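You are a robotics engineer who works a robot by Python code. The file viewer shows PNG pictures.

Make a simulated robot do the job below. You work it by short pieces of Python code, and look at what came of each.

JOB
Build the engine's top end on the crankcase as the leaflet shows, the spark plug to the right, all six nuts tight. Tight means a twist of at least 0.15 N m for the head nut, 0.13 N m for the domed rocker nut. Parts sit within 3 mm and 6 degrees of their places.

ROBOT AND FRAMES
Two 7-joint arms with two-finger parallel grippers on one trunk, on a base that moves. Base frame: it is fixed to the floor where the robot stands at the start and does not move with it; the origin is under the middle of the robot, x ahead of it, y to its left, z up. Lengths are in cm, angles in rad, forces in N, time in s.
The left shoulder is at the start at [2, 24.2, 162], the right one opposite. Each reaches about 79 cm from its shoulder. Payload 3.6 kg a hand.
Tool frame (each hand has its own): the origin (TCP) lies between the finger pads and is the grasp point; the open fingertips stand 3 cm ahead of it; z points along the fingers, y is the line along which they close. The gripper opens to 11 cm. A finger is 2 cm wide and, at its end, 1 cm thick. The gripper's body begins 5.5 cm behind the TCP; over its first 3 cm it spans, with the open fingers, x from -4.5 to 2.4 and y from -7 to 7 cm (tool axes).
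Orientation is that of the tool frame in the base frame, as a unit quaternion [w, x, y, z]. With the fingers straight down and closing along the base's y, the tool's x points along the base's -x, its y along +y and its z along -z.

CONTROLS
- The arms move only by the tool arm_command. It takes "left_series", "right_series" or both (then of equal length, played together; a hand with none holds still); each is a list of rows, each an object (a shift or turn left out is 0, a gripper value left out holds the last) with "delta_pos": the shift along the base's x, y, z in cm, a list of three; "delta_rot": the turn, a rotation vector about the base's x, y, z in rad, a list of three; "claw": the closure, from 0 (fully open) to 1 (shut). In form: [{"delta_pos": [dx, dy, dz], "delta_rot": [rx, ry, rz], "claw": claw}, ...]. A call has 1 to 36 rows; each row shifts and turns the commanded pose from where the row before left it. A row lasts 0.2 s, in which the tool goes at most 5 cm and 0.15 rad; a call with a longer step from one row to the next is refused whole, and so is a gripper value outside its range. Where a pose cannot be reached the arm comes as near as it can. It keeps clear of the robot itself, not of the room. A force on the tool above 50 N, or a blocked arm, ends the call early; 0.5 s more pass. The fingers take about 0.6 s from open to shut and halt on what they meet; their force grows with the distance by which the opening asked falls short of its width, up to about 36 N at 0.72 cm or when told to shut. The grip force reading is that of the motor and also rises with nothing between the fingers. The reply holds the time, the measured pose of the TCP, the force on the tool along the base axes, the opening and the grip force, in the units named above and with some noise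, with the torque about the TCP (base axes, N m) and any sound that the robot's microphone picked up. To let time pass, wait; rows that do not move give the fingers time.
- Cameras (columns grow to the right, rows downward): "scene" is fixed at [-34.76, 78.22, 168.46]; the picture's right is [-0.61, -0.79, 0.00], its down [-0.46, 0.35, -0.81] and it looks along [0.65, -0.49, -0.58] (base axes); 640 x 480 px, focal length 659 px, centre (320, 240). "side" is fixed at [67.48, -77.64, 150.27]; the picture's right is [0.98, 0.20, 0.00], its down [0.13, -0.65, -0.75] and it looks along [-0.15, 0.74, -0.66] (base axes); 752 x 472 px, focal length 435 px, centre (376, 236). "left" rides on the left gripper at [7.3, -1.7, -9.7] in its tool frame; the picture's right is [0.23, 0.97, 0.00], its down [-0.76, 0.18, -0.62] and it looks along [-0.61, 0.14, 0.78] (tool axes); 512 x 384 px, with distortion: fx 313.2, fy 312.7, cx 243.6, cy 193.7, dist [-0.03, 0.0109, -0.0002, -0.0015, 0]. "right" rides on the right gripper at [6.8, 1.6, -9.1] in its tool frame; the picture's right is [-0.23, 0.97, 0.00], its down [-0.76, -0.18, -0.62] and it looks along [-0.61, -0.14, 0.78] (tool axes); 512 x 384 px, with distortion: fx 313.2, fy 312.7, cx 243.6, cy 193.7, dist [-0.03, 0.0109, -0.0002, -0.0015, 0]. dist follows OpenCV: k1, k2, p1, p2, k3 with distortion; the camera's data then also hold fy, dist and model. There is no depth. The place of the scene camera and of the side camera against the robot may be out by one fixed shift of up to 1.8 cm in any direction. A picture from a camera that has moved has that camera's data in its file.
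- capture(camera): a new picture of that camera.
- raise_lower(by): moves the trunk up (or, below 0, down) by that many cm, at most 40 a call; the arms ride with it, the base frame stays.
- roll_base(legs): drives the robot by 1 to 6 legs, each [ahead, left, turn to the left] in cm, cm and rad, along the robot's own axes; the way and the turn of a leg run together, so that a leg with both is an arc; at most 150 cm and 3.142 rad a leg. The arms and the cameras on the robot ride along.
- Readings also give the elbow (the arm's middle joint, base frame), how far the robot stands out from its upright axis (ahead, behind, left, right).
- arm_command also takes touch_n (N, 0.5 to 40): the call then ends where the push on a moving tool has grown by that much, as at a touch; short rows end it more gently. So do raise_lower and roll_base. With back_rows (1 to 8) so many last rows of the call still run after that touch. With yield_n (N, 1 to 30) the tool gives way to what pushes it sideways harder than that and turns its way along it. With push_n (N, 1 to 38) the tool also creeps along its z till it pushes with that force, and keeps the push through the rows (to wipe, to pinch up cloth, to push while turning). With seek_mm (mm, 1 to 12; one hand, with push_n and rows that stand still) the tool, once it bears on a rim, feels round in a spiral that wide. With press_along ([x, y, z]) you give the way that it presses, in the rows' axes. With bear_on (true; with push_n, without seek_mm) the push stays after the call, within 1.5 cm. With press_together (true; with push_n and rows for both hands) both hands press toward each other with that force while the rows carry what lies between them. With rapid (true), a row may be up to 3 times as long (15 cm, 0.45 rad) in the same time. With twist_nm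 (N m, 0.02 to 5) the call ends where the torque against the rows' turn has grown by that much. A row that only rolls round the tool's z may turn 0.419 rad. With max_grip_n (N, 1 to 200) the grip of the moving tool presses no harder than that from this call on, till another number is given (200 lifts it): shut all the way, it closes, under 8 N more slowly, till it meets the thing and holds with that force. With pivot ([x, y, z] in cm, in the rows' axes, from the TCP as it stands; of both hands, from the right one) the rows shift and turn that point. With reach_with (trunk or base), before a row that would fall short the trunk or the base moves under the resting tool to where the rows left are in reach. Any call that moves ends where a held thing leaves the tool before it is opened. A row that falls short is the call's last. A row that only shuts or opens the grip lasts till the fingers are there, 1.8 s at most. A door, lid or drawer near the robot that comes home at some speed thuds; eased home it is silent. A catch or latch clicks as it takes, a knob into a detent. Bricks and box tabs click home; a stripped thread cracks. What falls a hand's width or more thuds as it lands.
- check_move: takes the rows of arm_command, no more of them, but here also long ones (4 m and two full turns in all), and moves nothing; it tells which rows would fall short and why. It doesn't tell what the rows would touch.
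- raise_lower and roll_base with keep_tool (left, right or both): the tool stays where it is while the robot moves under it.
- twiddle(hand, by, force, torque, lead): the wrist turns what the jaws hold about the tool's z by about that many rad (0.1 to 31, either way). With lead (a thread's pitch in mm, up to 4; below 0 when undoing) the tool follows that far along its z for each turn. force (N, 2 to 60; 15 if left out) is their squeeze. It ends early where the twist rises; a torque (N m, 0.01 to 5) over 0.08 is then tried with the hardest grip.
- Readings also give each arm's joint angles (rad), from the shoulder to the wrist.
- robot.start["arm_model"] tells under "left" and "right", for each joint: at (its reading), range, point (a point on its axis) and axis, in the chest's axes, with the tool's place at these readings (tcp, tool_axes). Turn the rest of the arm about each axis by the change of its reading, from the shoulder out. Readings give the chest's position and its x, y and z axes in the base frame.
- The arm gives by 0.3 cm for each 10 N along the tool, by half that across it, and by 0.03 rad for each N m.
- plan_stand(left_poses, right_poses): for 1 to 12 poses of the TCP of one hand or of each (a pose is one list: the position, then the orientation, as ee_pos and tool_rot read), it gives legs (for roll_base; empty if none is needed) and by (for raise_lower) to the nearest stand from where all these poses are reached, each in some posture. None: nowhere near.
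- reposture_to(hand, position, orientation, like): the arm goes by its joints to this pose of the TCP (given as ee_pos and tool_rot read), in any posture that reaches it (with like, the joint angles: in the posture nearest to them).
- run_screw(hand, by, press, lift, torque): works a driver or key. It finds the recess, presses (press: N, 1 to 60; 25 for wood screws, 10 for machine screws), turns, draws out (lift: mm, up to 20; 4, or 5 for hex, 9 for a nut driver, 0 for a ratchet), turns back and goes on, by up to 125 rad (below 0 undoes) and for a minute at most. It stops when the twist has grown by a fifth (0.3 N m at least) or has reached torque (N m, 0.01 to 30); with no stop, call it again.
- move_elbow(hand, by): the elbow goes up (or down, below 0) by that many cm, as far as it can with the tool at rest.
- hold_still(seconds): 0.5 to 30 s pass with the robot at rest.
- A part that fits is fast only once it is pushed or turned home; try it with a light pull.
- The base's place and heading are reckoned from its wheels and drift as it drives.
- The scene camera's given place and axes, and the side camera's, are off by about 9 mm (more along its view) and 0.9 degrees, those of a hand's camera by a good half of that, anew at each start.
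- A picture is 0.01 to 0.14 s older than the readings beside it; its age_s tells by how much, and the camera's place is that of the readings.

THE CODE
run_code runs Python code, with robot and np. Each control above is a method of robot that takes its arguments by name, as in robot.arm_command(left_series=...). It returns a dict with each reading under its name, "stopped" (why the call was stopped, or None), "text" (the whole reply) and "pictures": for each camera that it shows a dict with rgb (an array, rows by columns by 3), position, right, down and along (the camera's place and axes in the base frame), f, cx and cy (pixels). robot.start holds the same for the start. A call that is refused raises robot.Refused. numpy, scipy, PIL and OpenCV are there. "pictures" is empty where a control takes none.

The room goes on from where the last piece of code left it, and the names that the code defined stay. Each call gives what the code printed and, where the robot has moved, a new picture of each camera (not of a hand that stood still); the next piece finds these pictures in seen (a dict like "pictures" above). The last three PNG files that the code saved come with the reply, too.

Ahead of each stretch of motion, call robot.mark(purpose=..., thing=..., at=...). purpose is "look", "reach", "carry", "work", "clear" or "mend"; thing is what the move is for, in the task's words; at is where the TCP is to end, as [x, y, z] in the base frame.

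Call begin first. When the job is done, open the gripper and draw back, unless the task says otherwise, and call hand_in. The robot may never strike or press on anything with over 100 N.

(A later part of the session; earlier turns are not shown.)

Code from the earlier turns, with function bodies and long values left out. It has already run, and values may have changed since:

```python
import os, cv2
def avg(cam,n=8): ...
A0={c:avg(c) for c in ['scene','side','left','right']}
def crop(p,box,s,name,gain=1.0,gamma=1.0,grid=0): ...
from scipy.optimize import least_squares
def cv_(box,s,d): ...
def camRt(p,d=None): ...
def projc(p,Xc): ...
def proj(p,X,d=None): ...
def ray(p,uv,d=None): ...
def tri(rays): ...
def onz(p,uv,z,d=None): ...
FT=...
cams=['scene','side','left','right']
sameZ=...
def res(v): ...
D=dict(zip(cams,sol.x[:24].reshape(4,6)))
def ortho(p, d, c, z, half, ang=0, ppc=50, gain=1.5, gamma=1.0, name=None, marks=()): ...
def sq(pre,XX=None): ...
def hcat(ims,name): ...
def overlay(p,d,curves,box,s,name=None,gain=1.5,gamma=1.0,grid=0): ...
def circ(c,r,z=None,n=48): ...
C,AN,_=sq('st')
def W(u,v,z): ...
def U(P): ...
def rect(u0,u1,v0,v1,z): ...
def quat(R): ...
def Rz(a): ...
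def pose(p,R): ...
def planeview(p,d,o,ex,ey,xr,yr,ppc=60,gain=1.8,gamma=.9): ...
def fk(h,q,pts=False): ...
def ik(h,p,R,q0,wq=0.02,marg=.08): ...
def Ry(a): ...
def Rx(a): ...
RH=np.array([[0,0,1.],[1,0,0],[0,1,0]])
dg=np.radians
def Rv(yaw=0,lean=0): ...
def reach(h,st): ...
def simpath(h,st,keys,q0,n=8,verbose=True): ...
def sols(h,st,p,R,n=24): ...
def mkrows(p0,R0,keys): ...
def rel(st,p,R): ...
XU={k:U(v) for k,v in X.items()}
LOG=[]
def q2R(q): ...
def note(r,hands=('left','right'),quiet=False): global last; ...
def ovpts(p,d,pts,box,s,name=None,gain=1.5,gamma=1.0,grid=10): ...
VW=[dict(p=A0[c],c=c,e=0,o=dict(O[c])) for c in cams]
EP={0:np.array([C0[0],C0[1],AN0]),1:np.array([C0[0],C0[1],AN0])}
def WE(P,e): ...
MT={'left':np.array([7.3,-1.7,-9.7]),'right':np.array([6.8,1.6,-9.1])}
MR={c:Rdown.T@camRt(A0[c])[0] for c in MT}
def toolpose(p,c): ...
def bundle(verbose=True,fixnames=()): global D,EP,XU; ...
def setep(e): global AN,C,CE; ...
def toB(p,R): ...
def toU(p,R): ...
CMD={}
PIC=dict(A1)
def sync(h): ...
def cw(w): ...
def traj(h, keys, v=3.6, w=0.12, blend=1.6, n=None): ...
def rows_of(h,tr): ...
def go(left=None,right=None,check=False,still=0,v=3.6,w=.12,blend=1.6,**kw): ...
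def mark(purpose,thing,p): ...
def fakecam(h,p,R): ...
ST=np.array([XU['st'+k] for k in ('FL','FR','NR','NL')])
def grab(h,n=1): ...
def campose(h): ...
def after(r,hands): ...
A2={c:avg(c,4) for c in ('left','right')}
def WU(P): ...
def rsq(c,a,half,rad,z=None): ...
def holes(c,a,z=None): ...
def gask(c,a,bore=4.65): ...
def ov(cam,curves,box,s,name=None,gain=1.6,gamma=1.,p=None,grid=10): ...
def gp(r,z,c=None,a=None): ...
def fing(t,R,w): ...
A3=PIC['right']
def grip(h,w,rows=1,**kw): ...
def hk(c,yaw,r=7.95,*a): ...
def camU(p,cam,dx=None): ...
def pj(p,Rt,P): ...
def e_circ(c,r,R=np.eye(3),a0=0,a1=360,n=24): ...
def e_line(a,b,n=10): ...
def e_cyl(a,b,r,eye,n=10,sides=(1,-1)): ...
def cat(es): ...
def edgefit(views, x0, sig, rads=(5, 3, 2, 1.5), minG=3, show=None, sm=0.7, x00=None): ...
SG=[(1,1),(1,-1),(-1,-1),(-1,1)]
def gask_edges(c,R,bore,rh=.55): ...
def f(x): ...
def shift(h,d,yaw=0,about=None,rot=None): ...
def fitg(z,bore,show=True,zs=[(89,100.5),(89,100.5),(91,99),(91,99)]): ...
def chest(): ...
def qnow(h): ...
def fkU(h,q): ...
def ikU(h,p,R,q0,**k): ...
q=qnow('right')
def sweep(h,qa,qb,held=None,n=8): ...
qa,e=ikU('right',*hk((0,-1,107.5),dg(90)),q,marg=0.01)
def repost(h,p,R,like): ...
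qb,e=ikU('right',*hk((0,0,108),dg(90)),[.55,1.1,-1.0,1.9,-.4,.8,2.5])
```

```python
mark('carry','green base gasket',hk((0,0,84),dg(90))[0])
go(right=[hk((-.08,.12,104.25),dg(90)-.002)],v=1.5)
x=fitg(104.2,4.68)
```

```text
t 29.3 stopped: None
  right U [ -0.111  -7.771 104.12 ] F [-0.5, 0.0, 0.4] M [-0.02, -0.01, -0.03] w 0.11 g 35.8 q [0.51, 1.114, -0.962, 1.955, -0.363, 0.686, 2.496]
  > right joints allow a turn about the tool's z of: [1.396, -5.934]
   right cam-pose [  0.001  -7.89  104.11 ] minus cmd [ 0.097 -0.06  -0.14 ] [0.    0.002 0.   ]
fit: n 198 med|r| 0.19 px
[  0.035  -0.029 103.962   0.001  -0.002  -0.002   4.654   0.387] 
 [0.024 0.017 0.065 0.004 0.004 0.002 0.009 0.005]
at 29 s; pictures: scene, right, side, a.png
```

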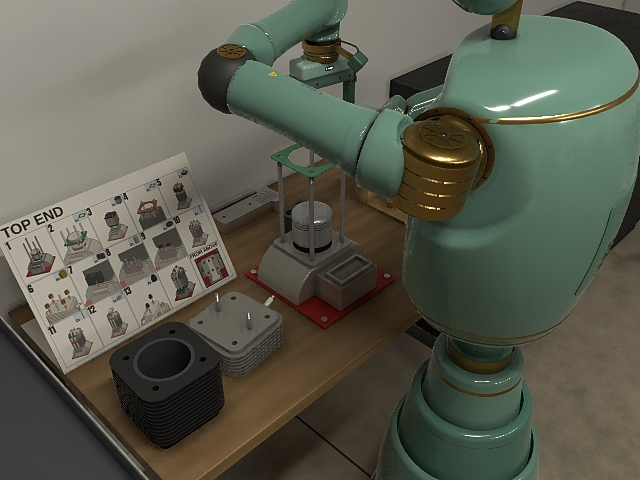

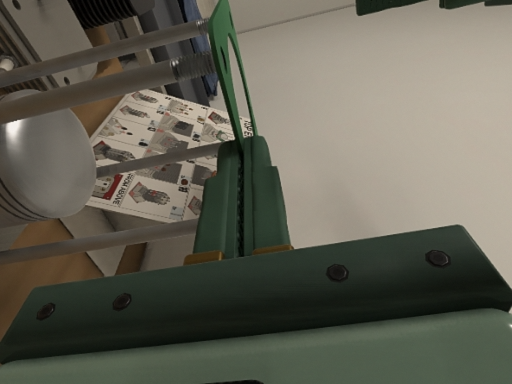

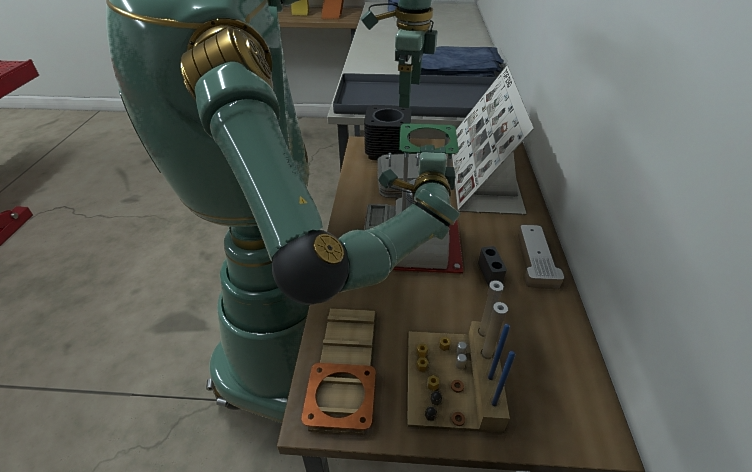

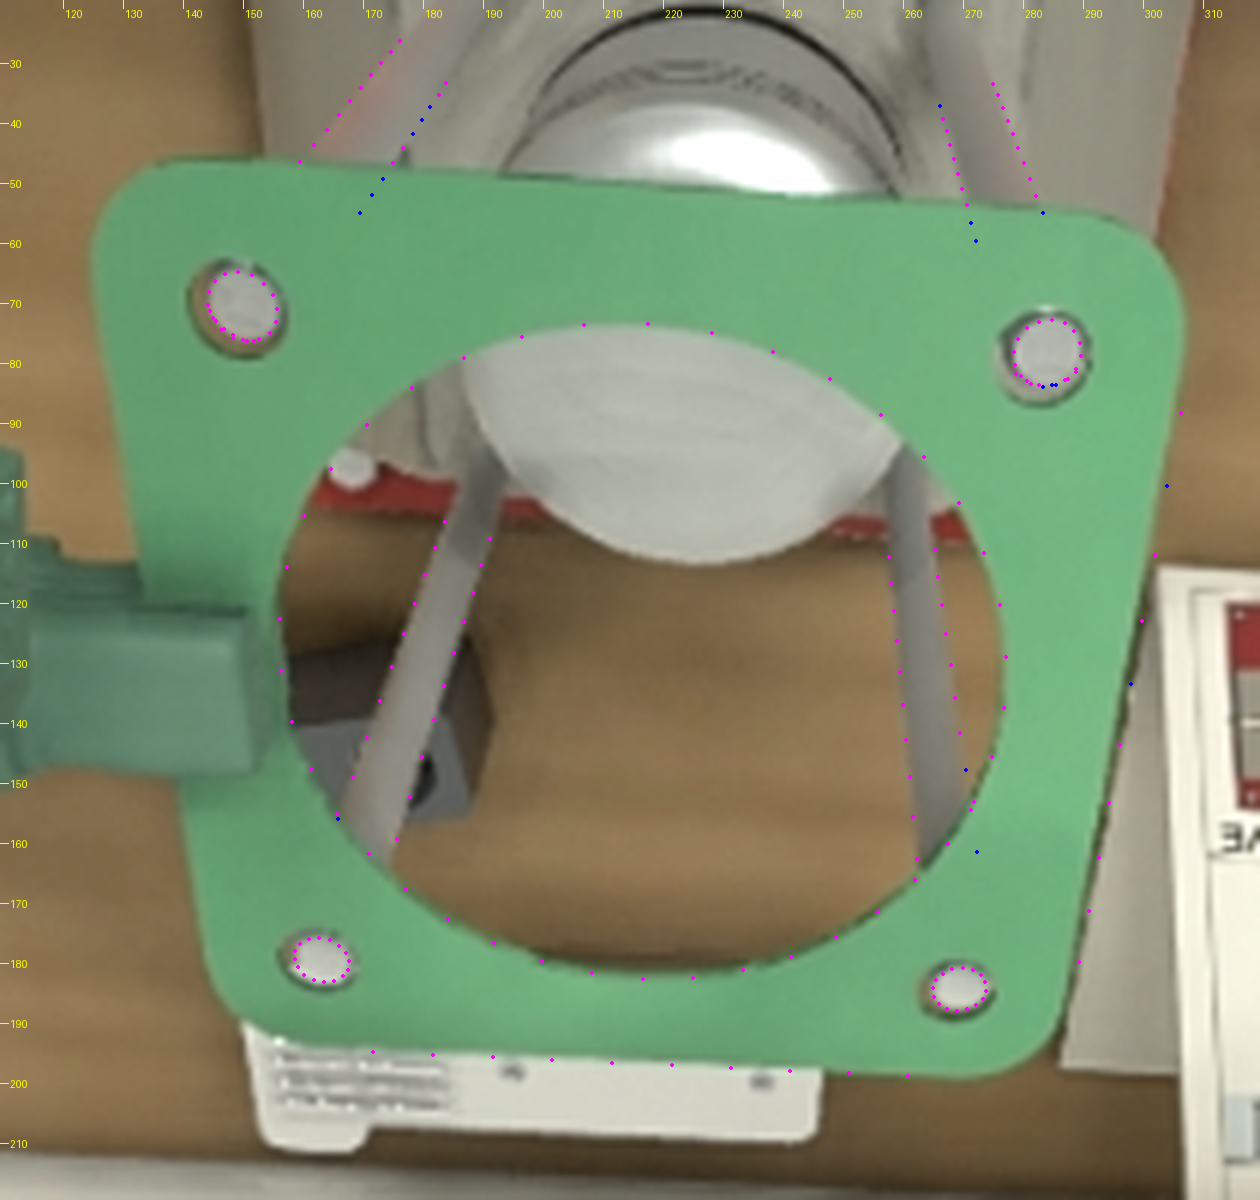

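```python
k1=shift('right',[-.02,.04,-1.0]); k2=shift('right',[-.02,.04,84.3-104.25])
go(right=[k1+(None,.4),k2+(None,.9)],touch_n=5)
grab('left',3); grab('right',3); grab('scene',3)
crop(PIC['left'],(130,0,320,150),6,'a.png',gain=1.6,grid=10); crop(PIC['scene'],(250,170,380,300),7,'b.png',gain=1.6,grid=10)
```

```text
t 38.0 stopped: None
  right U [-0.1   -7.914 84.15 ] F [-0.4, -0.4, 0.3] M [0.01, 0.01, 0.0] w 0.11 g 36.4 q [0.417, 0.71, -1.061, 1.21, -0.517, 1.148, 2.011]
  > right joints allow a turn about the tool's z of: [1.745, -5.236]
   right cam-pose [-0.005 -7.972 84.19 ] minus cmd [ 0.111 -0.182 -0.11 ] [-0.     0.001 -0.   ]
at 38 s; pictures: scene, right, side, a.png, b.png
```

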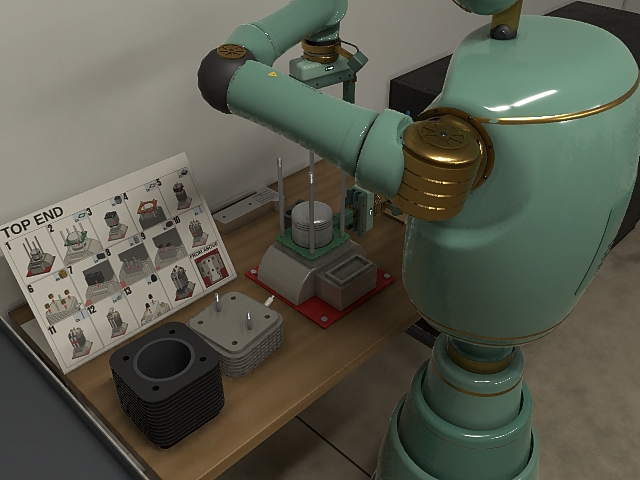

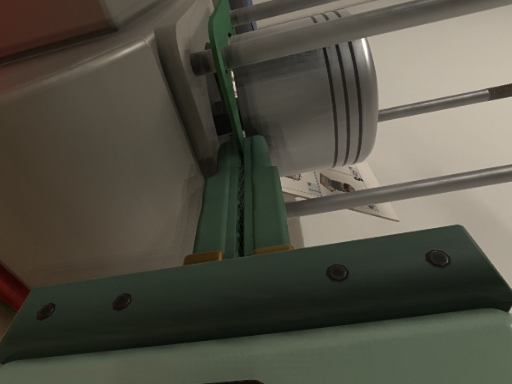

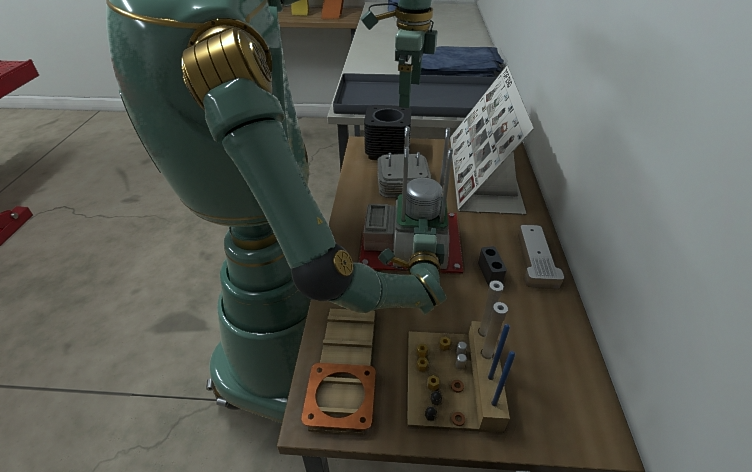

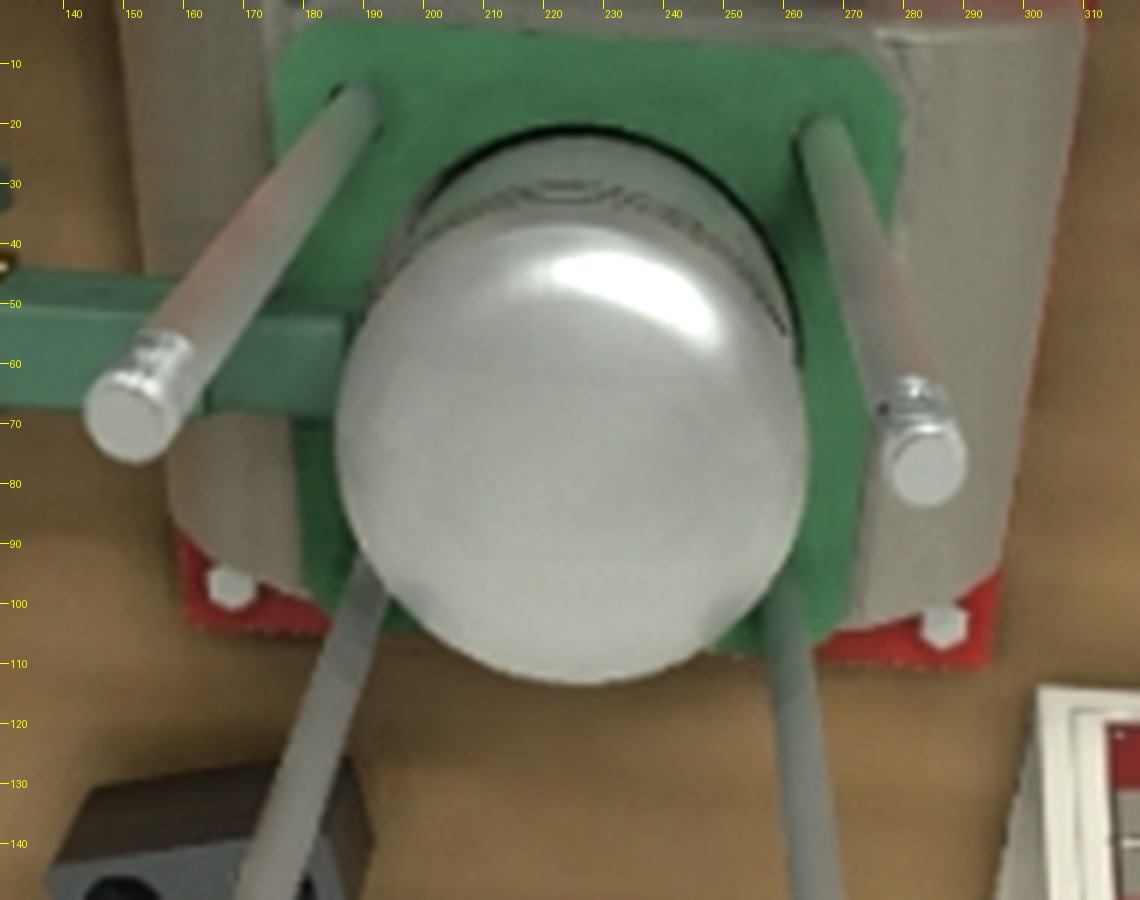

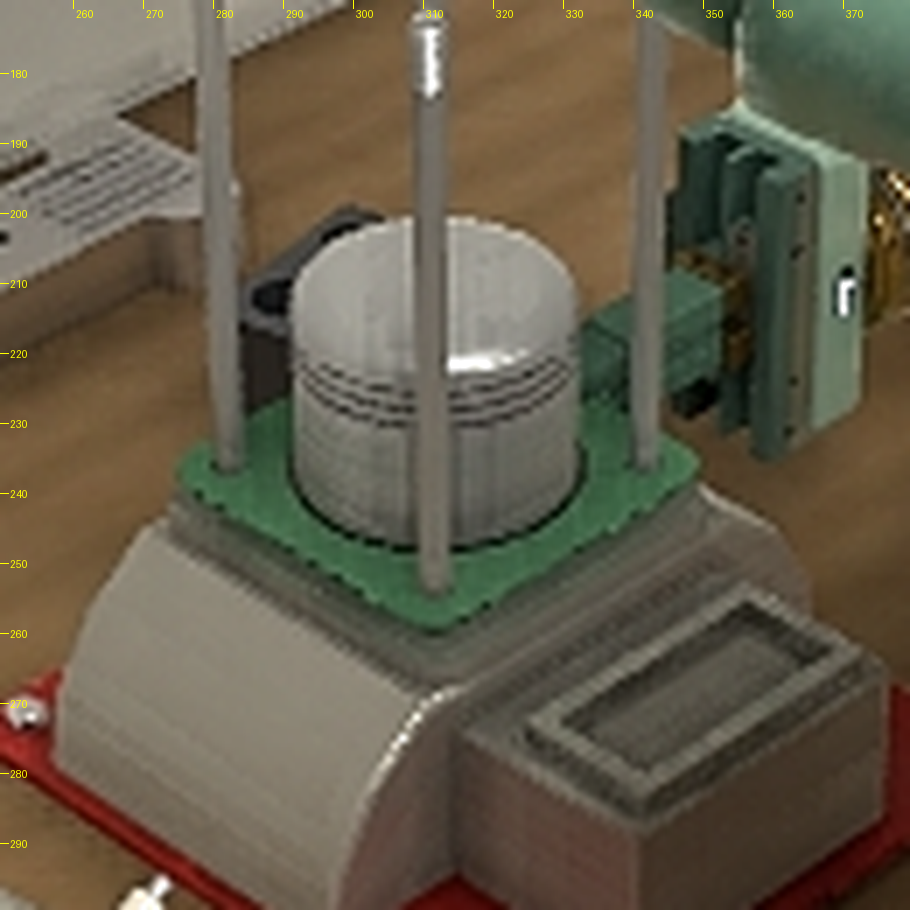

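```python
for p,y in [((-2,-22,92),90),((-4,-22,94),90),((-6,-20,94),85),((-3,-20,95),95)]:
    q_=fakecam('right',p,Rz(dg(y))@RH); print(p,np.round(pj(q_,camU(q_,'right'),ST+[0,0,.2])).ravel(), np.round(pj(q_,camU(q_,'right'),[[0,0,92],[0,0,83]])).ravel())
cc,ca,_=sq('c',XU)
overlay(A0['scene'],D['scene'],[WE(c,EP[0]) for c in [rsq(cc,ca,7.3,2.6),rsq(cc,ca,7.3,2.6,76),rsq(cc,ca,6.25,1.6,74)]],(95,310,245,460),6,'a.png',gain=2,gamma=.7)
# neighbouring tray's near edge
for uv in [(0,312),(159,479)]: print([U(onz(A0['scene'],uv,z,D['scene'])).round(1) for z in (76,80,84)])
print([U(onz(A0['side'],(335,108),z,D['side'])).round(1) for z in (76,80,84)])
for a,b in [((184,152),(533,128)),((237,277),(458,209))]: print('leaflet',U(tri([ray(A0['scene'],a,D['scene']),ray(A0['side'],b,D['side'])])))
```

```text
(-2, -22, 92) [356.  77. 384. 110. 389.  -1. 356. -13.] [249.  73. 166.  92.]
(-4, -22, 94) [340.  97. 362. 132. 363.  33. 336.  14.] [235.  96. 155. 113.]
(-6, -20, 94) [342.  99. 365. 143. 370.  47. 341.  16.] [235. 104. 153. 121.]
(-3, -20, 95) [337. 117. 360. 151. 357.  46. 331.  32.] [226. 113. 144. 131.]
[array([34.4, 56.6, 76. ]), array([29.2, 57.7, 80. ]), array([24. , 58.8, 84. ])]
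[array([-22.2,  55.7,  76. ]), array([-25. ,  56.9,  80. ]), array([-27.7,  58.1,  84. ])]
[array([-32.4,  72.5,  76. ]), array([-31.,  64.,  80.]), array([-29.5,  55.4,  84. ])]
leaflet [ 25.826  13.07  100.023]
leaflet [10.762 13.302 74.16 ]
at 38 s; pictures: a.png
```

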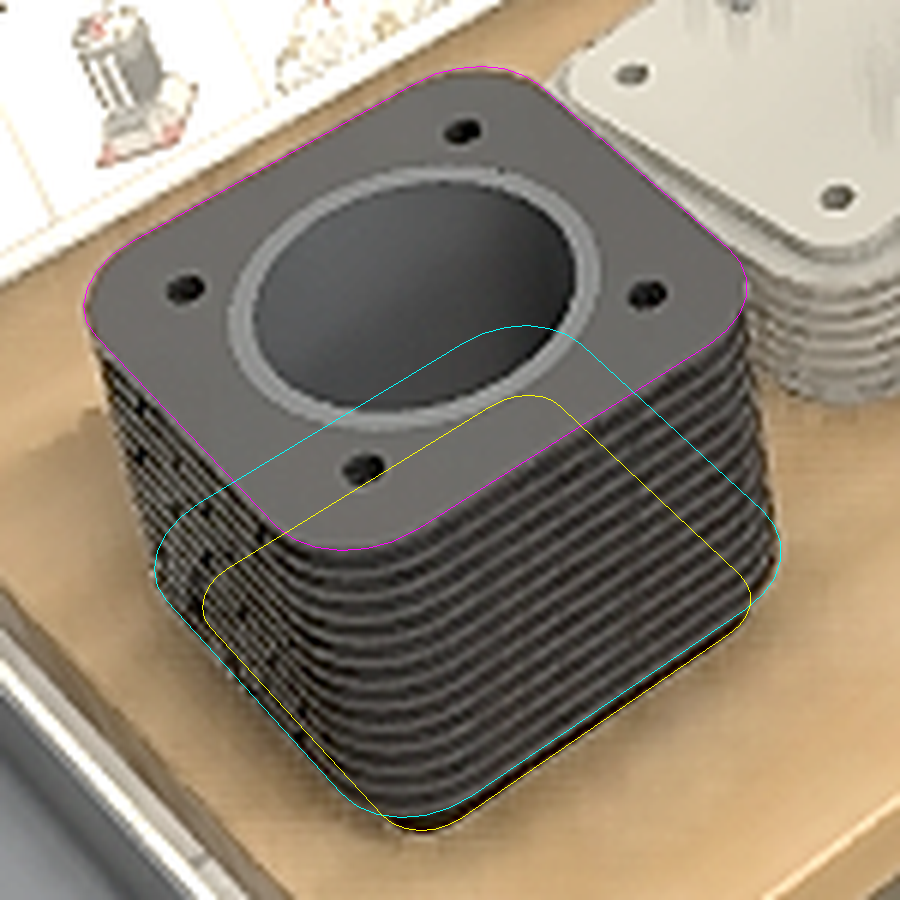

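```python
mark('clear','green base gasket',(-4,-21,94))
go(right=[shift('right',[0,0,.1])+(.7,)],still=1)
p0,R0=CMD['right']
RB=Rv(ca,dg(6)); pB=cc+Rz(ca)@[-.2,5.8,0]
kr=[(p0+[0,-3.5,0],R0,.7,1.5),(p0+[-1,-8,1.5],R0,1.2),((-4,-21,94),Rz(dg(92))@RH,1.6)]
kl=[((-9,38,106),Rv(dg(-3),dg(4)),7),((pB[0],pB[1],92.5),RB,6)]
r=go(left=kl,right=kr,check=True)
if 'every row' in r['text']:
    mark('reach','cylinder barrel',(pB[0],pB[1],86.8)); go(left=kl,right=kr)
    grab('left',4); grab('right',4); grab('scene',3)
    ov('left',[rsq(cc,ca,7.3,2.6),circ(cc,4.4),circ(cc,5.1)]+[circ(h,.57) for h in holes(cc,ca)],(0,0,400,260),3.5,'a.png',gain=2,gamma=.8)
    crop(PIC['right'],(100,0,420,240),4,'b.png',gain=1.6,grid=10)
```

```text
t 38.8 stopped: None
  right U [-0.109 -7.983 84.39 ] F [-1.9, -1.2, 4.1] M [0.04, 0.0, 0.03] w 0.74 g 0.1 q [0.419, 0.714, -1.063, 1.215, -0.517, 1.15, 2.012]
  > right joints allow a turn about the tool's z of: [1.745, -5.236]
   right cam-pose [-0.011 -7.905 84.208] minus cmd [ 0.105 -0.115 -0.192] [0.001 0.001 0.004]
18 rows: every row is in reach
t 43.0 stopped: None
  left U [-10.818  50.981  92.62 ] F [0.4, 0.8, -0.3] M [0.01, 0.0, -0.04] w 6.03 g 0.1 q [1.056, 1.225, -1.306, 1.618, 1.744, -1.398, 0.511]
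  right U [ -3.955 -20.99   94.04 ] F [0.4, 0.0, -0.2] M [-0.01, 0.01, 0.0] w 1.59 g 0.0 q [0.227, 1.215, -0.967, 1.623, -0.377, 1.26, 1.939]
  > left joints allow a turn about the tool's z of: [3.491, -2.443]
  > right joints allow a turn about the tool's z of: [1.222, -5.411]
   left cam-pose [-10.807  50.973  92.424] minus cmd [-0.158  0.019 -0.076] [-0.002  0.004 -0.002]
   right cam-pose [ -3.816 -21.008  93.813] minus cmd [ 0.184 -0.008 -0.187] [-0.002  0.001 -0.002]
at 43 s; pictures: scene, right, left, side, a.png, b.png
```

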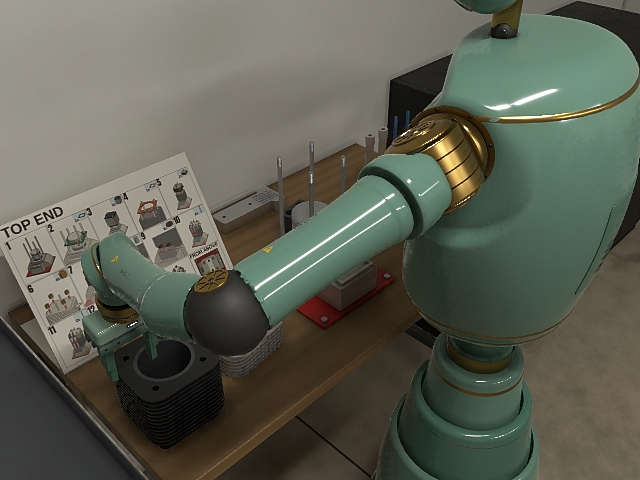

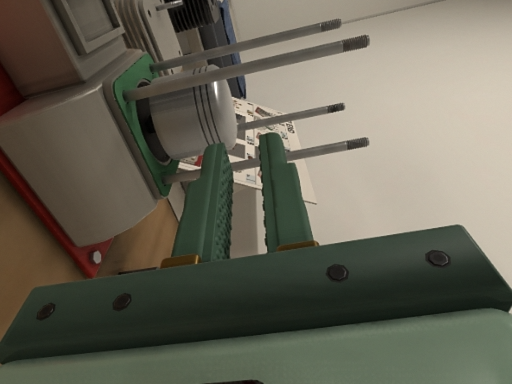

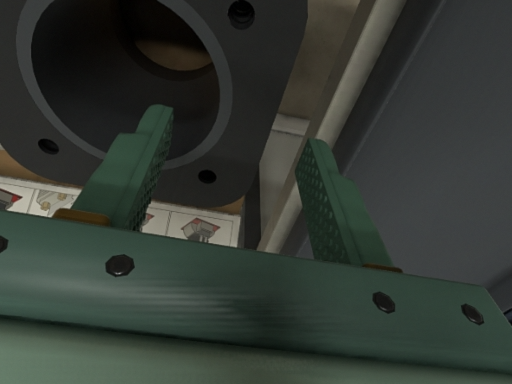

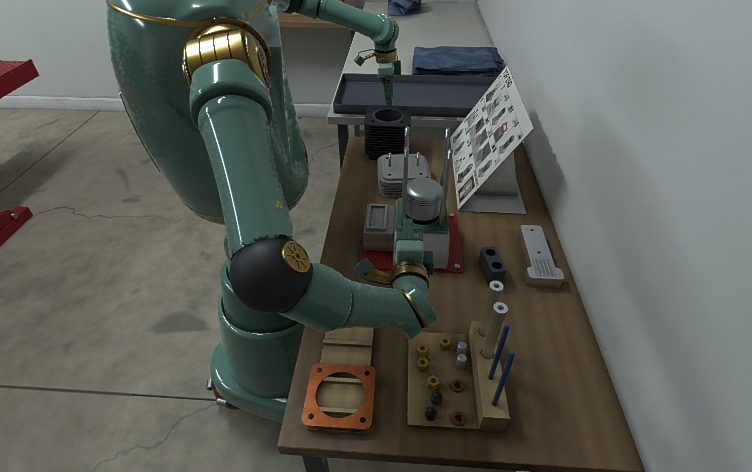

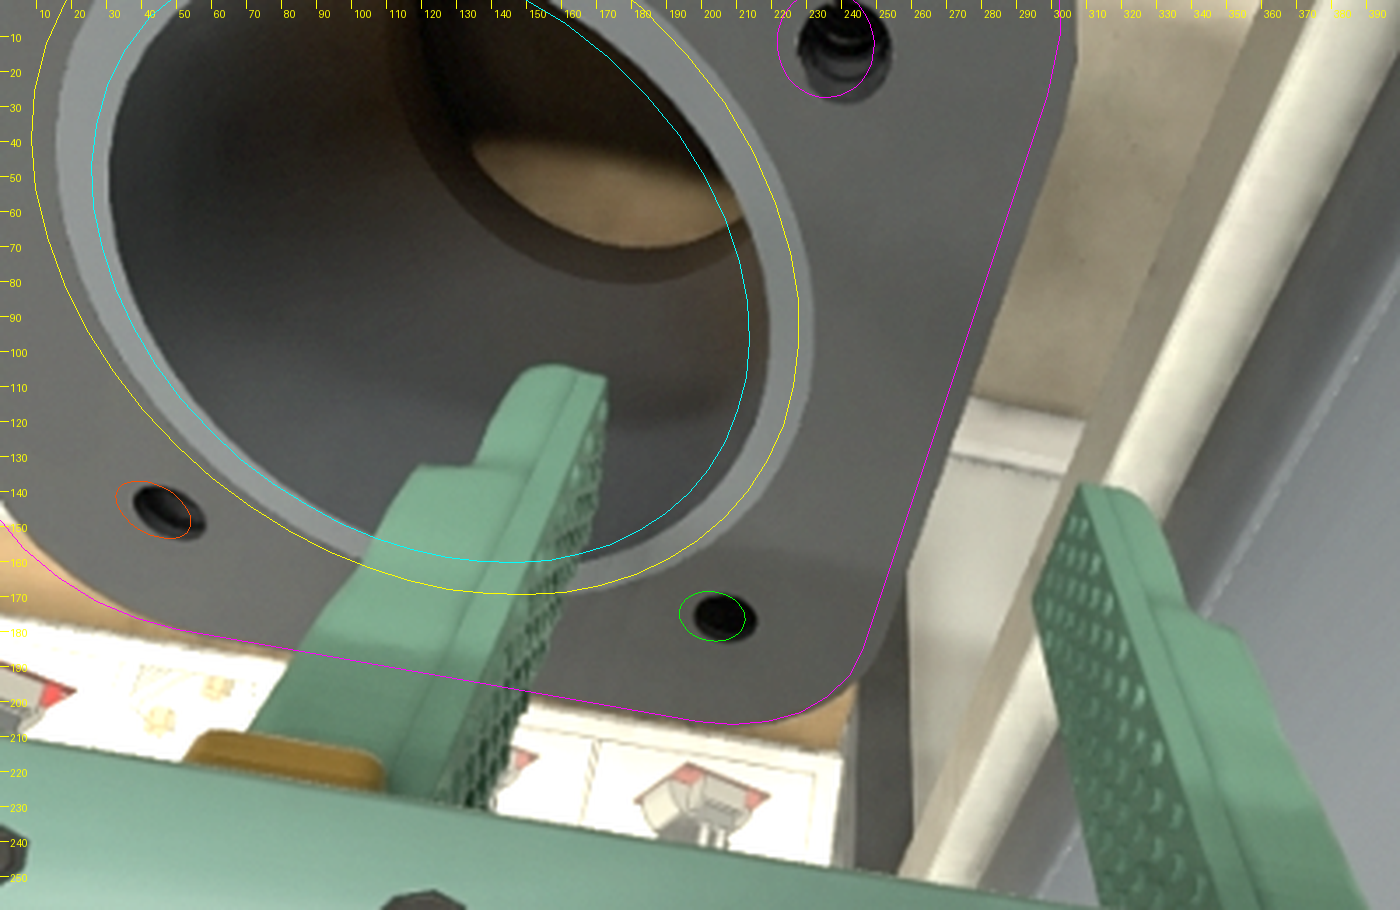

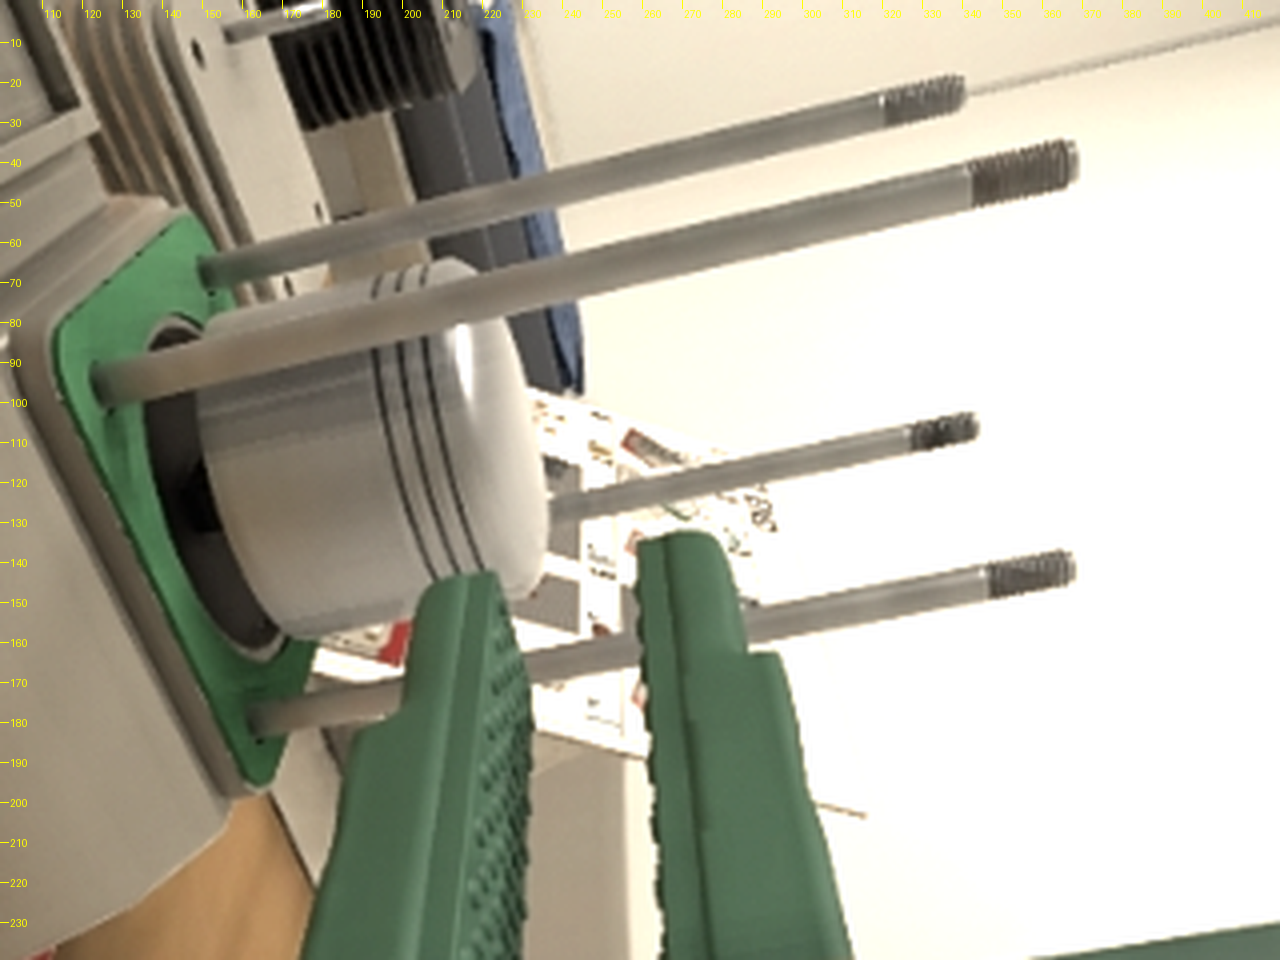

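```python
FO=[(c,11.02,x,np.sign(y),uv) for c in FT for (x,y),uv in FT[c].items()]
def pk(box,s,q): return (box[0]+q[0]/s-.5,box[1]+q[1]/s-.5)
FO+=[('right',1.64,1,-1,pk((150,0),4.8,(350,688))),('right',1.64,1,1,pk((150,0),4.8,(529,648))),
     ('left',6.03,1,-1,pk((0,0),3.5,(606,375))),('left',6.03,1,1,pk((0,0),3.5,(1079,484))),('left',6.03,-1,1,pk((0,0),3.5,(1033,598)))]
VW.append(dict(p=PIC['left'],c='left',e=1,o=cv_((0,0),3.5,dict(cFR=(168,513),cFL=(725,618),cNL=(845,48)))))
VW.append(dict(p=PIC['right'],c='right',e=1,o=cv_((100,0),4,dict(stNL=(964,90),stNR=(1077,158),stFL=(978,424),stFR=(1075,565)))))
VW.append(dict(p=A2['left'],c='left',e=1,o=cv_((130,0),5,dict(stNR=(104,348),stNL=(770,394),stFR=(166,894),stFL=(693,922),bFR=(187,483),bFL=(782,521),bkR=(98,756),rk1=(319,989)))))
crop(A3,(180,0,390,150),6.5,'a.png',gain=1.5,grid=10)
crop(A2['right'],(0,50,180,290),5,'b.png',gain=1.8,grid=10)
crop(A2['left'],(330,0,512,100),6,'c.png',gain=1.6,grid=10)
```

```text
at 43 s; pictures: a.png, b.png, c.png
```

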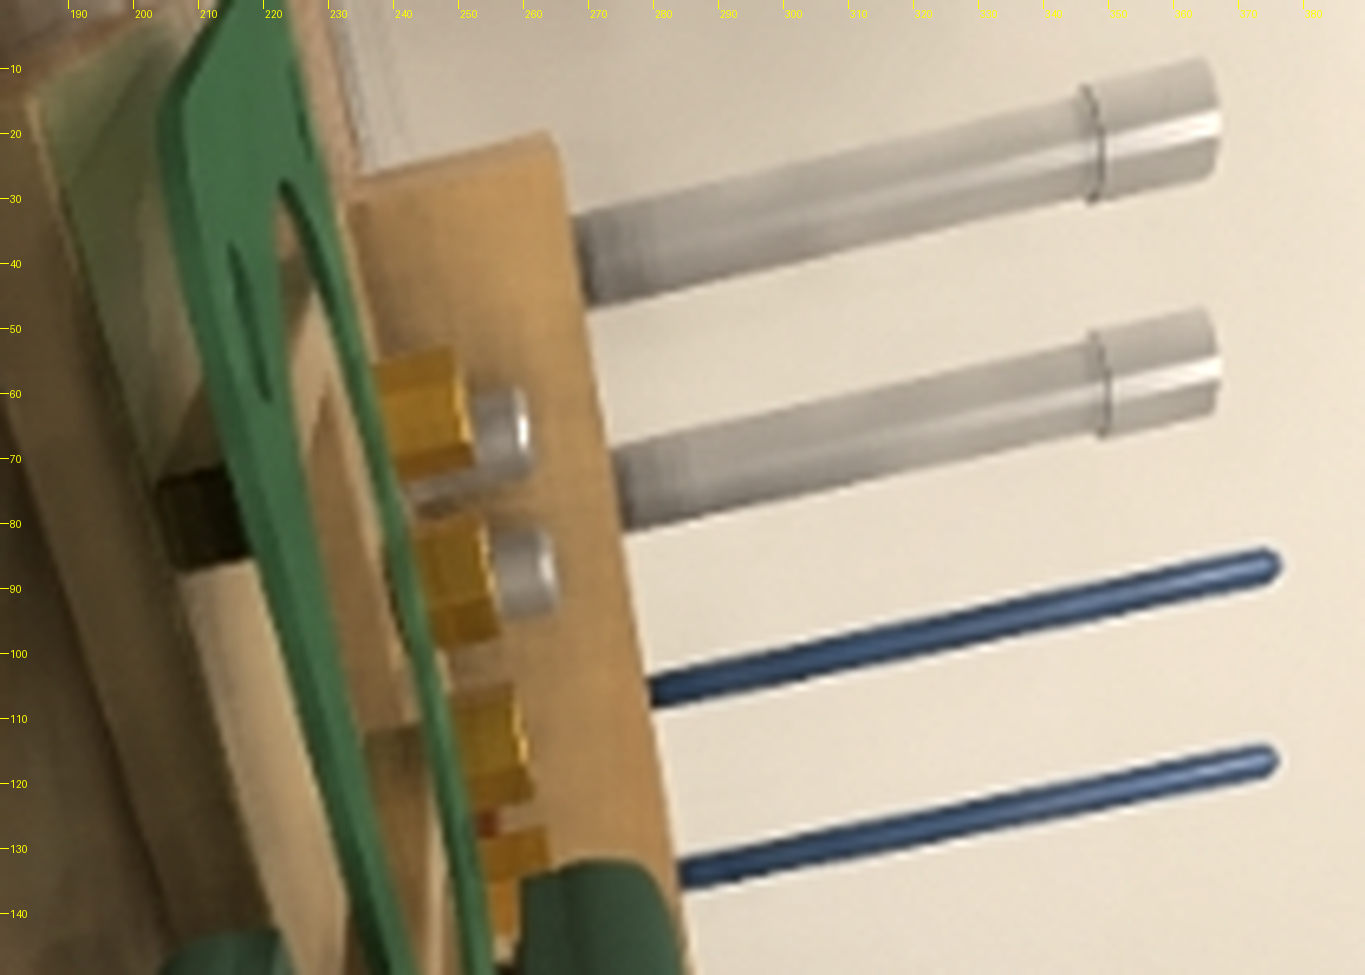

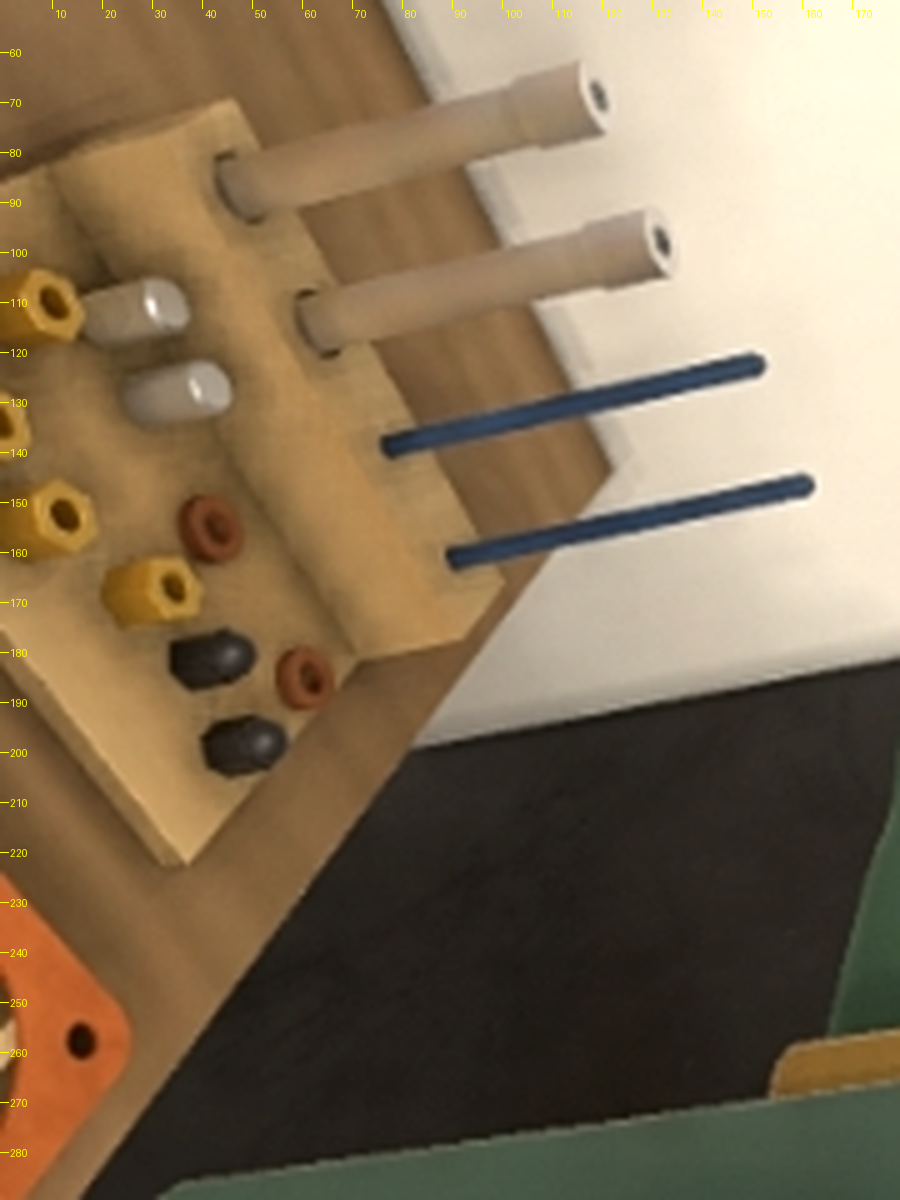

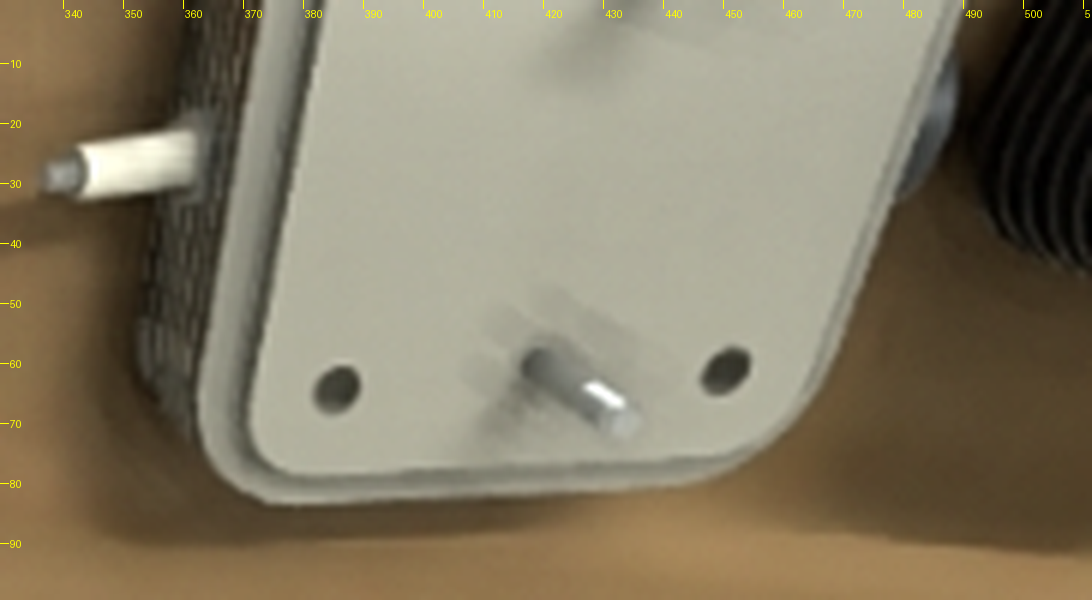

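```python
VW[-1]['o'].update(cv_((330,0),6,dict(hFR=(337,389),hFL=(726,371),hsF=(622,424))))
VW.append(dict(p=A2['right'],c='right',e=1,o=cv_((0,50),5,dict(tu1=(597,96),tu2=(661,242),rod1=(754,366),rod2=(803,486),tp1=(167,302),tp2=(210,385),n1=(55,301),n3=(64,515),n4=(174,590),se1=(216,527),se2=(310,678),oFR=(81,1041),trNR=(185,865)))))
VW.append(dict(p=A3,c='right',e=1,o=cv_((180,0),6.5,dict(tu1=(1211,114),tu2=(1211,360),rod1=(1266,564),rod2=(1264,760),gNL=(251,322)))))
from scipy.sparse import lil_matrix
def bundle(verbose=True):
    global D,XU,EP,NN
    cnt={}
    for w in VW:
        for k in w['o']: cnt[k]=cnt.get(k,0)+1
    nm=sorted(k for k in cnt if cnt[k]>=2 and k in XU); ix={k:i for i,k in enumerate(nm)}
    es=sorted(EP); hv=[i for i,w in enumerate(VW) if w['c'] in MT]; nE=len(es); nH=len(hv)
    pre=[(camRt(w['p']),[ix[k] for k in w['o'] if k in ix],np.array([w['o'][k] for k in w['o'] if k in ix])) for w in VW]
    def unpack(v):
        return v[:24].reshape(4,6),v[24:27],v[27:27+3*nE].reshape(-1,3),v[27+3*nE:27+3*nE+6*nH].reshape(-1,6),v[27+3*nE+6*nH:].reshape(-1,3)
    def rv(a): return cv2.Rodrigues(np.ascontiguousarray(a))[0]
    sti=[ix['st'+j] for j in ('FL','FR','NR','NL')]; gz=[[ix[k] for k in g] for g in sameZ+[['rk1','rk2'],['bkL','bkR'],['bFR','bFL']]]
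    def res(v):
        Dd,fz,E,Nn,Xx=unpack(v); r=[]; RE=[rv(np.array([0,0,e[2]])) for e in E]
        for i,w in enumerate(VW):
            (R,t),ks,uv=pre[i]; d=Dd[cams.index(w['c'])]; j=es.index(w['e'])
            if i in hv: d=d+Nn[hv.index(i)]
            P=Xx[ks]@RE[j].T+[E[j][0],E[j][1],0]
            r.append(((projc(w['p'],(P-t-R@d[:3])@R@rv(d[3:]))-uv)/0.4).ravel())
        r.append((Nn/[.08,.08,.08,.002,.002,.002]).ravel())
        for ci,c in enumerate(cams): r.append(Dd[ci]/(np.array([1.2,1.2,2,.016,.016,.016]) if ci<2 else np.array([.5,.5,1,.009,.009,.009])))
        for c,w_,x,s,uv in FO:
            d=Dd[cams.index(c)]; P=np.array([x*(1+fz[1]),s*(w_/2+fz[2]),3+fz[0]])
            r.append((projc(A0[c],(P-MT[c]-MR[c]@d[:3])@MR[c]@rv(d[3:]))-uv)/0.6)
        r.append(fz/[.05,.05,.15])
        for g in gz: z=Xx[g,2]; r.append((z-z.mean())/0.03)
        r.append(((Xx[sti,:2]-np.mean(abs(Xx[sti,:2]))*np.array(SG))/0.01).ravel())
        for a,b in [('stNR','sbNR'),('stNL','sbNL')]: r.append((Xx[ix[a],:2]-Xx[ix[b],:2])/0.05)
        return np.concatenate(r)
    v0=np.r_[np.array([D[c] for c in cams]).ravel(),0,0,0.05,np.array([EP[e] for e in es]).ravel(),np.zeros(6*nH),np.array([XU[k] for k in nm]).ravel()]
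    s=least_squares(res,v0,loss='soft_l1',x_scale='jac',max_nfev=30)
    Dd,fz,E,Nn,Xx=unpack(s.x); D=dict(zip(cams,Dd)); EP=dict(zip(es,E)); XU.update(dict(zip(nm,Xx))); NN=Nn
    print(D,fz,EP,s.cost); print(Nn)
    for i,w in enumerate(VW):
        d=D[w['c']]+(Nn[hv.index(i)] if i in hv else 0)
        er={k:np.linalg.norm(proj(w['p'],WE(XU[k],EP[w['e']]),d)-w['o'][k]) for k in w['o'] if k in ix}
        print(i,w['c'],'rms %.2f'%np.sqrt(np.mean(np.square(list(er.values())))),{k:round(float(v),1) for k,v in er.items() if v>.8})
CB={h:toB(*CMD[h]) for h in CMD}
bundle(); setep(1)
CMD={h:toU(*CB[h]) for h in CB}
for k in sorted(XU): print(k,np.round(XU[k],2),end='; ')
for pre in ['st','g','o','c','h']: c,a,s=sq(pre,XU); print('\n',pre,c,np.degrees(a),s)
print(CMD)
```

```text
{'scene': array([-0.043, -0.019,  0.865, -0.004,  0.001,  0.003]), 'side': array([-0.877,  0.29 , -0.801,  0.003, -0.002,  0.004]), 'left': array([ 0.143,  0.384,  0.034,  0.   ,  0.006, -0.004]), 'right': array([-0.121, -0.139, -2.078, -0.   ,  0.001, -0.009])} [ 0.009 -0.021  0.106] {0: array([60.627,  7.502,  0.131]), 1: array([60.769,  7.443,  0.13 ])} 65.14520331451796
[[ 0.022  0.038 -0.015 -0.001 -0.    -0.001]
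 [-0.025  0.01  -0.022 -0.    -0.001 -0.   ]
 [ 0.016 -0.012 -0.012 -0.     0.     0.   ]
 [ 0.047 -0.001  0.028 -0.001  0.001  0.001]
 [-0.038 -0.005  0.008  0.    -0.     0.   ]
 [-0.025 -0.024  0.033  0.001  0.     0.   ]
 [-0.039  0.008  0.009  0.002  0.    -0.   ]
 [ 0.017 -0.02  -0.004  0.001  0.     0.   ]
 [-0.013  0.045  0.026 -0.002 -0.    -0.001]]
0 scene rms 0.40 {'pkFL': 0.9, 'pkNR': 1.2, 'rod1': 1.1, 'rod2': 0.9}
1 side rms 0.27 {'pkNL': 0.8}
2 left rms 0.34 {'pkNL': 1.0}
3 right rms 0.32 {'trNR': 0.9}
4 right rms 0.22 {}
5 left rms 0.29 {}
6 left rms 0.04 {}
7 right rms 0.28 {}
8 left rms 0.24 {}
9 right rms 0.29 {}
10 right rms 0.42 {}
bFL [ 8.91 10.   75.21]; bFR [ 8.96 -9.98 75.2 ]; bNL [-13.55   9.9   75.21]; bNR [-13.55 -10.03  75.22]; bkL [16.54 -8.75 78.92]; bkR [ 17.46 -13.04  78.92]; cFL [-6.01 49.76 87.23]; cFR [-6.17 40.59 87.23]; cNL [-15.18  49.96  87.24]; cNR [-15.36  40.75  87.23]; d1 [  2.66 -45.19  77.12]; d2 [  1.58 -48.21  77.13]; gFL [-11.41 -26.34  76.12]; gFR [-10.86 -35.51  76.12]; gNL [-20.59 -26.84  76.13]; gNR [-20.05 -36.08  76.12]; hFL [-1.03 31.56 80.18]; hFR [ 0.09 22.44 80.18]; hNL [-10.15  30.43  80.19]; hNR [-9.02 21.32 80.18]; hbF [-0.8  27.04 80.21]; hbN [-9.14 26.   80.25]; hsF [-0.82 26.9  84.54]; hsN [-9.22 25.94 84.45]; n1 [  4.81 -33.3   76.74]; n2 [  0.21 -35.18  76.73]; n3 [  0.22 -38.41  76.73]; n4 [  2.16 -42.23  76.73]; oFL [-10.36 -41.14  76.11]; oFR [-10.33 -50.37  76.12]; oNL [-19.55 -41.12  76.12]; oNR [-19.49 -50.36  76.12]; pkFL [-8.72  4.89 81.64]; pkFR [-8.67 -4.88 81.64]; pkNL [-13.71   4.86  81.62]; pkNR [-13.7   -4.89  81.63]; rk1 [29.   -6.01 77.05]; rk2 [28.96  2.43 77.06]; rod1 [ 12.28 -42.49  94.37]; rod2 [ 12.31 -47.49  94.39]; sbNL [-4.58  4.64 82.99]; sbNR [-4.58 -4.6  83.  ]; se1 [  6.77 -42.17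  75.5 ]; se2 [  6.5  -48.56  75.52]; stFL [  4.6    4.6  103.96]; stFR [  4.6   -4.6  103.97]; stNL [ -4.6    4.6  103.96]; stNR [ -4.6   -4.6  103.96]; tp1 [  7.97 -34.72  77.74]; tp2 [  7.72 -37.58  77.69]; trNL [ -2.47 -30.01  74.8 ]; trNR [ -2.35 -50.08  74.79]; tu1 [ 12.28 -32.45  92.95]; tu2 [ 12.25 -37.52  92.98]; 
 st [  0.      0.    103.962] -2.82747260006437e-05 9.197827304961006

 g [-15.729 -31.192  76.122] 3.355802469215574 9.208517544183067

 o [-14.932 -45.746  76.117] 0.08580924694023002 9.206177617366281

 c [-10.679  45.267  87.235] -1.0916258392815288 9.186628924303653

 h [-5.025 26.438 80.185] 7.045506292544158 9.18317476149388
{'left': (array([-10.584,  50.916,  92.5  ]), array([[-0.994,  0.02 ,  0.105],
       [ 0.019,  1.   , -0.002],
       [-0.105,  0.   , -0.995]])), 'right': (array([ -3.791, -21.025,  94.   ]), array([[-0.999,  0.   , -0.037],
       [-0.037,  0.   ,  0.999],
       [ 0.   ,  1.   ,  0.   ]]))}
at 43 s; pictures: none, as the robot has not moved
```

```python
cc,ca,_=sq('c',XU); RB=Rv(ca,dg(6)); pB=cc+Rz(ca)@[-.2,5.77,-.2]
CMD['left']=(CMD['left'][0]+[-.1,.03,0],CMD['left'][1])
go(left=[(pB,RB,4.6)],v=2)
grip('left',0,rows=3)
pre=grab('left',3)
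mark('carry','cylinder barrel',(0,5.77,96))
go(left=[shift('left',[0,0,1.5])],v=.8,still=3)
grab('left',3)
hcat([crop(pre,(0,0,330,250),2.2,None,gain=2,gamma=.8),crop(PIC['left'],(0,0,330,250),2.2,None,gain=2,gamma=.8)],'a.png')
```

```text
t 44.7 stopped: None
  left U [-10.712  50.946  86.92 ] F [-0.6, -0.5, 0.1] M [-0.02, 0.01, 0.01] w 4.59 g 0.1 q [0.965, 1.15, -1.321, 1.506, 1.649, -1.26, 0.438]
  > left joints allow a turn about the tool's z of: [3.316, -2.443]
   left cam-pose [-10.618  50.848  87.051] minus cmd [ 0.151 -0.192  0.016] [ 0.001 -0.    -0.003]
t 45.6 stopped: None
  left U [-10.756  51.154  86.94 ] F [-0.4, 3.3, -0.1] M [-0.1, -0.08, -0.02] w 3.04 g 36.4 q [0.965, 1.152, -1.319, 1.504, 1.649, -1.258, 0.442]
  > left joints allow a turn about the tool's z of: [3.316, -2.443]
   left cam-pose [-10.581  51.03   87.009] minus cmd [ 0.188 -0.01  -0.026] [0.002 0.    0.004]
t 47.1 stopped: None
  left U [-10.775  51.005  87.63 ] F [-0.6, -2.0, -26.8] M [0.98, -0.1, -0.12] w 3.11 g 36.1 q [0.976, 1.168, -1.321, 1.55, 1.618, -1.279, 0.489]
  > left joints allow a turn about the tool's z of: [3.316, -2.443]
   left cam-pose [-10.579  51.061  87.725] minus cmd [ 0.19   0.021 -0.811] [ 0.03  -0.003 -0.003]
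at 47 s; pictures: scene, left, side, a.png
```

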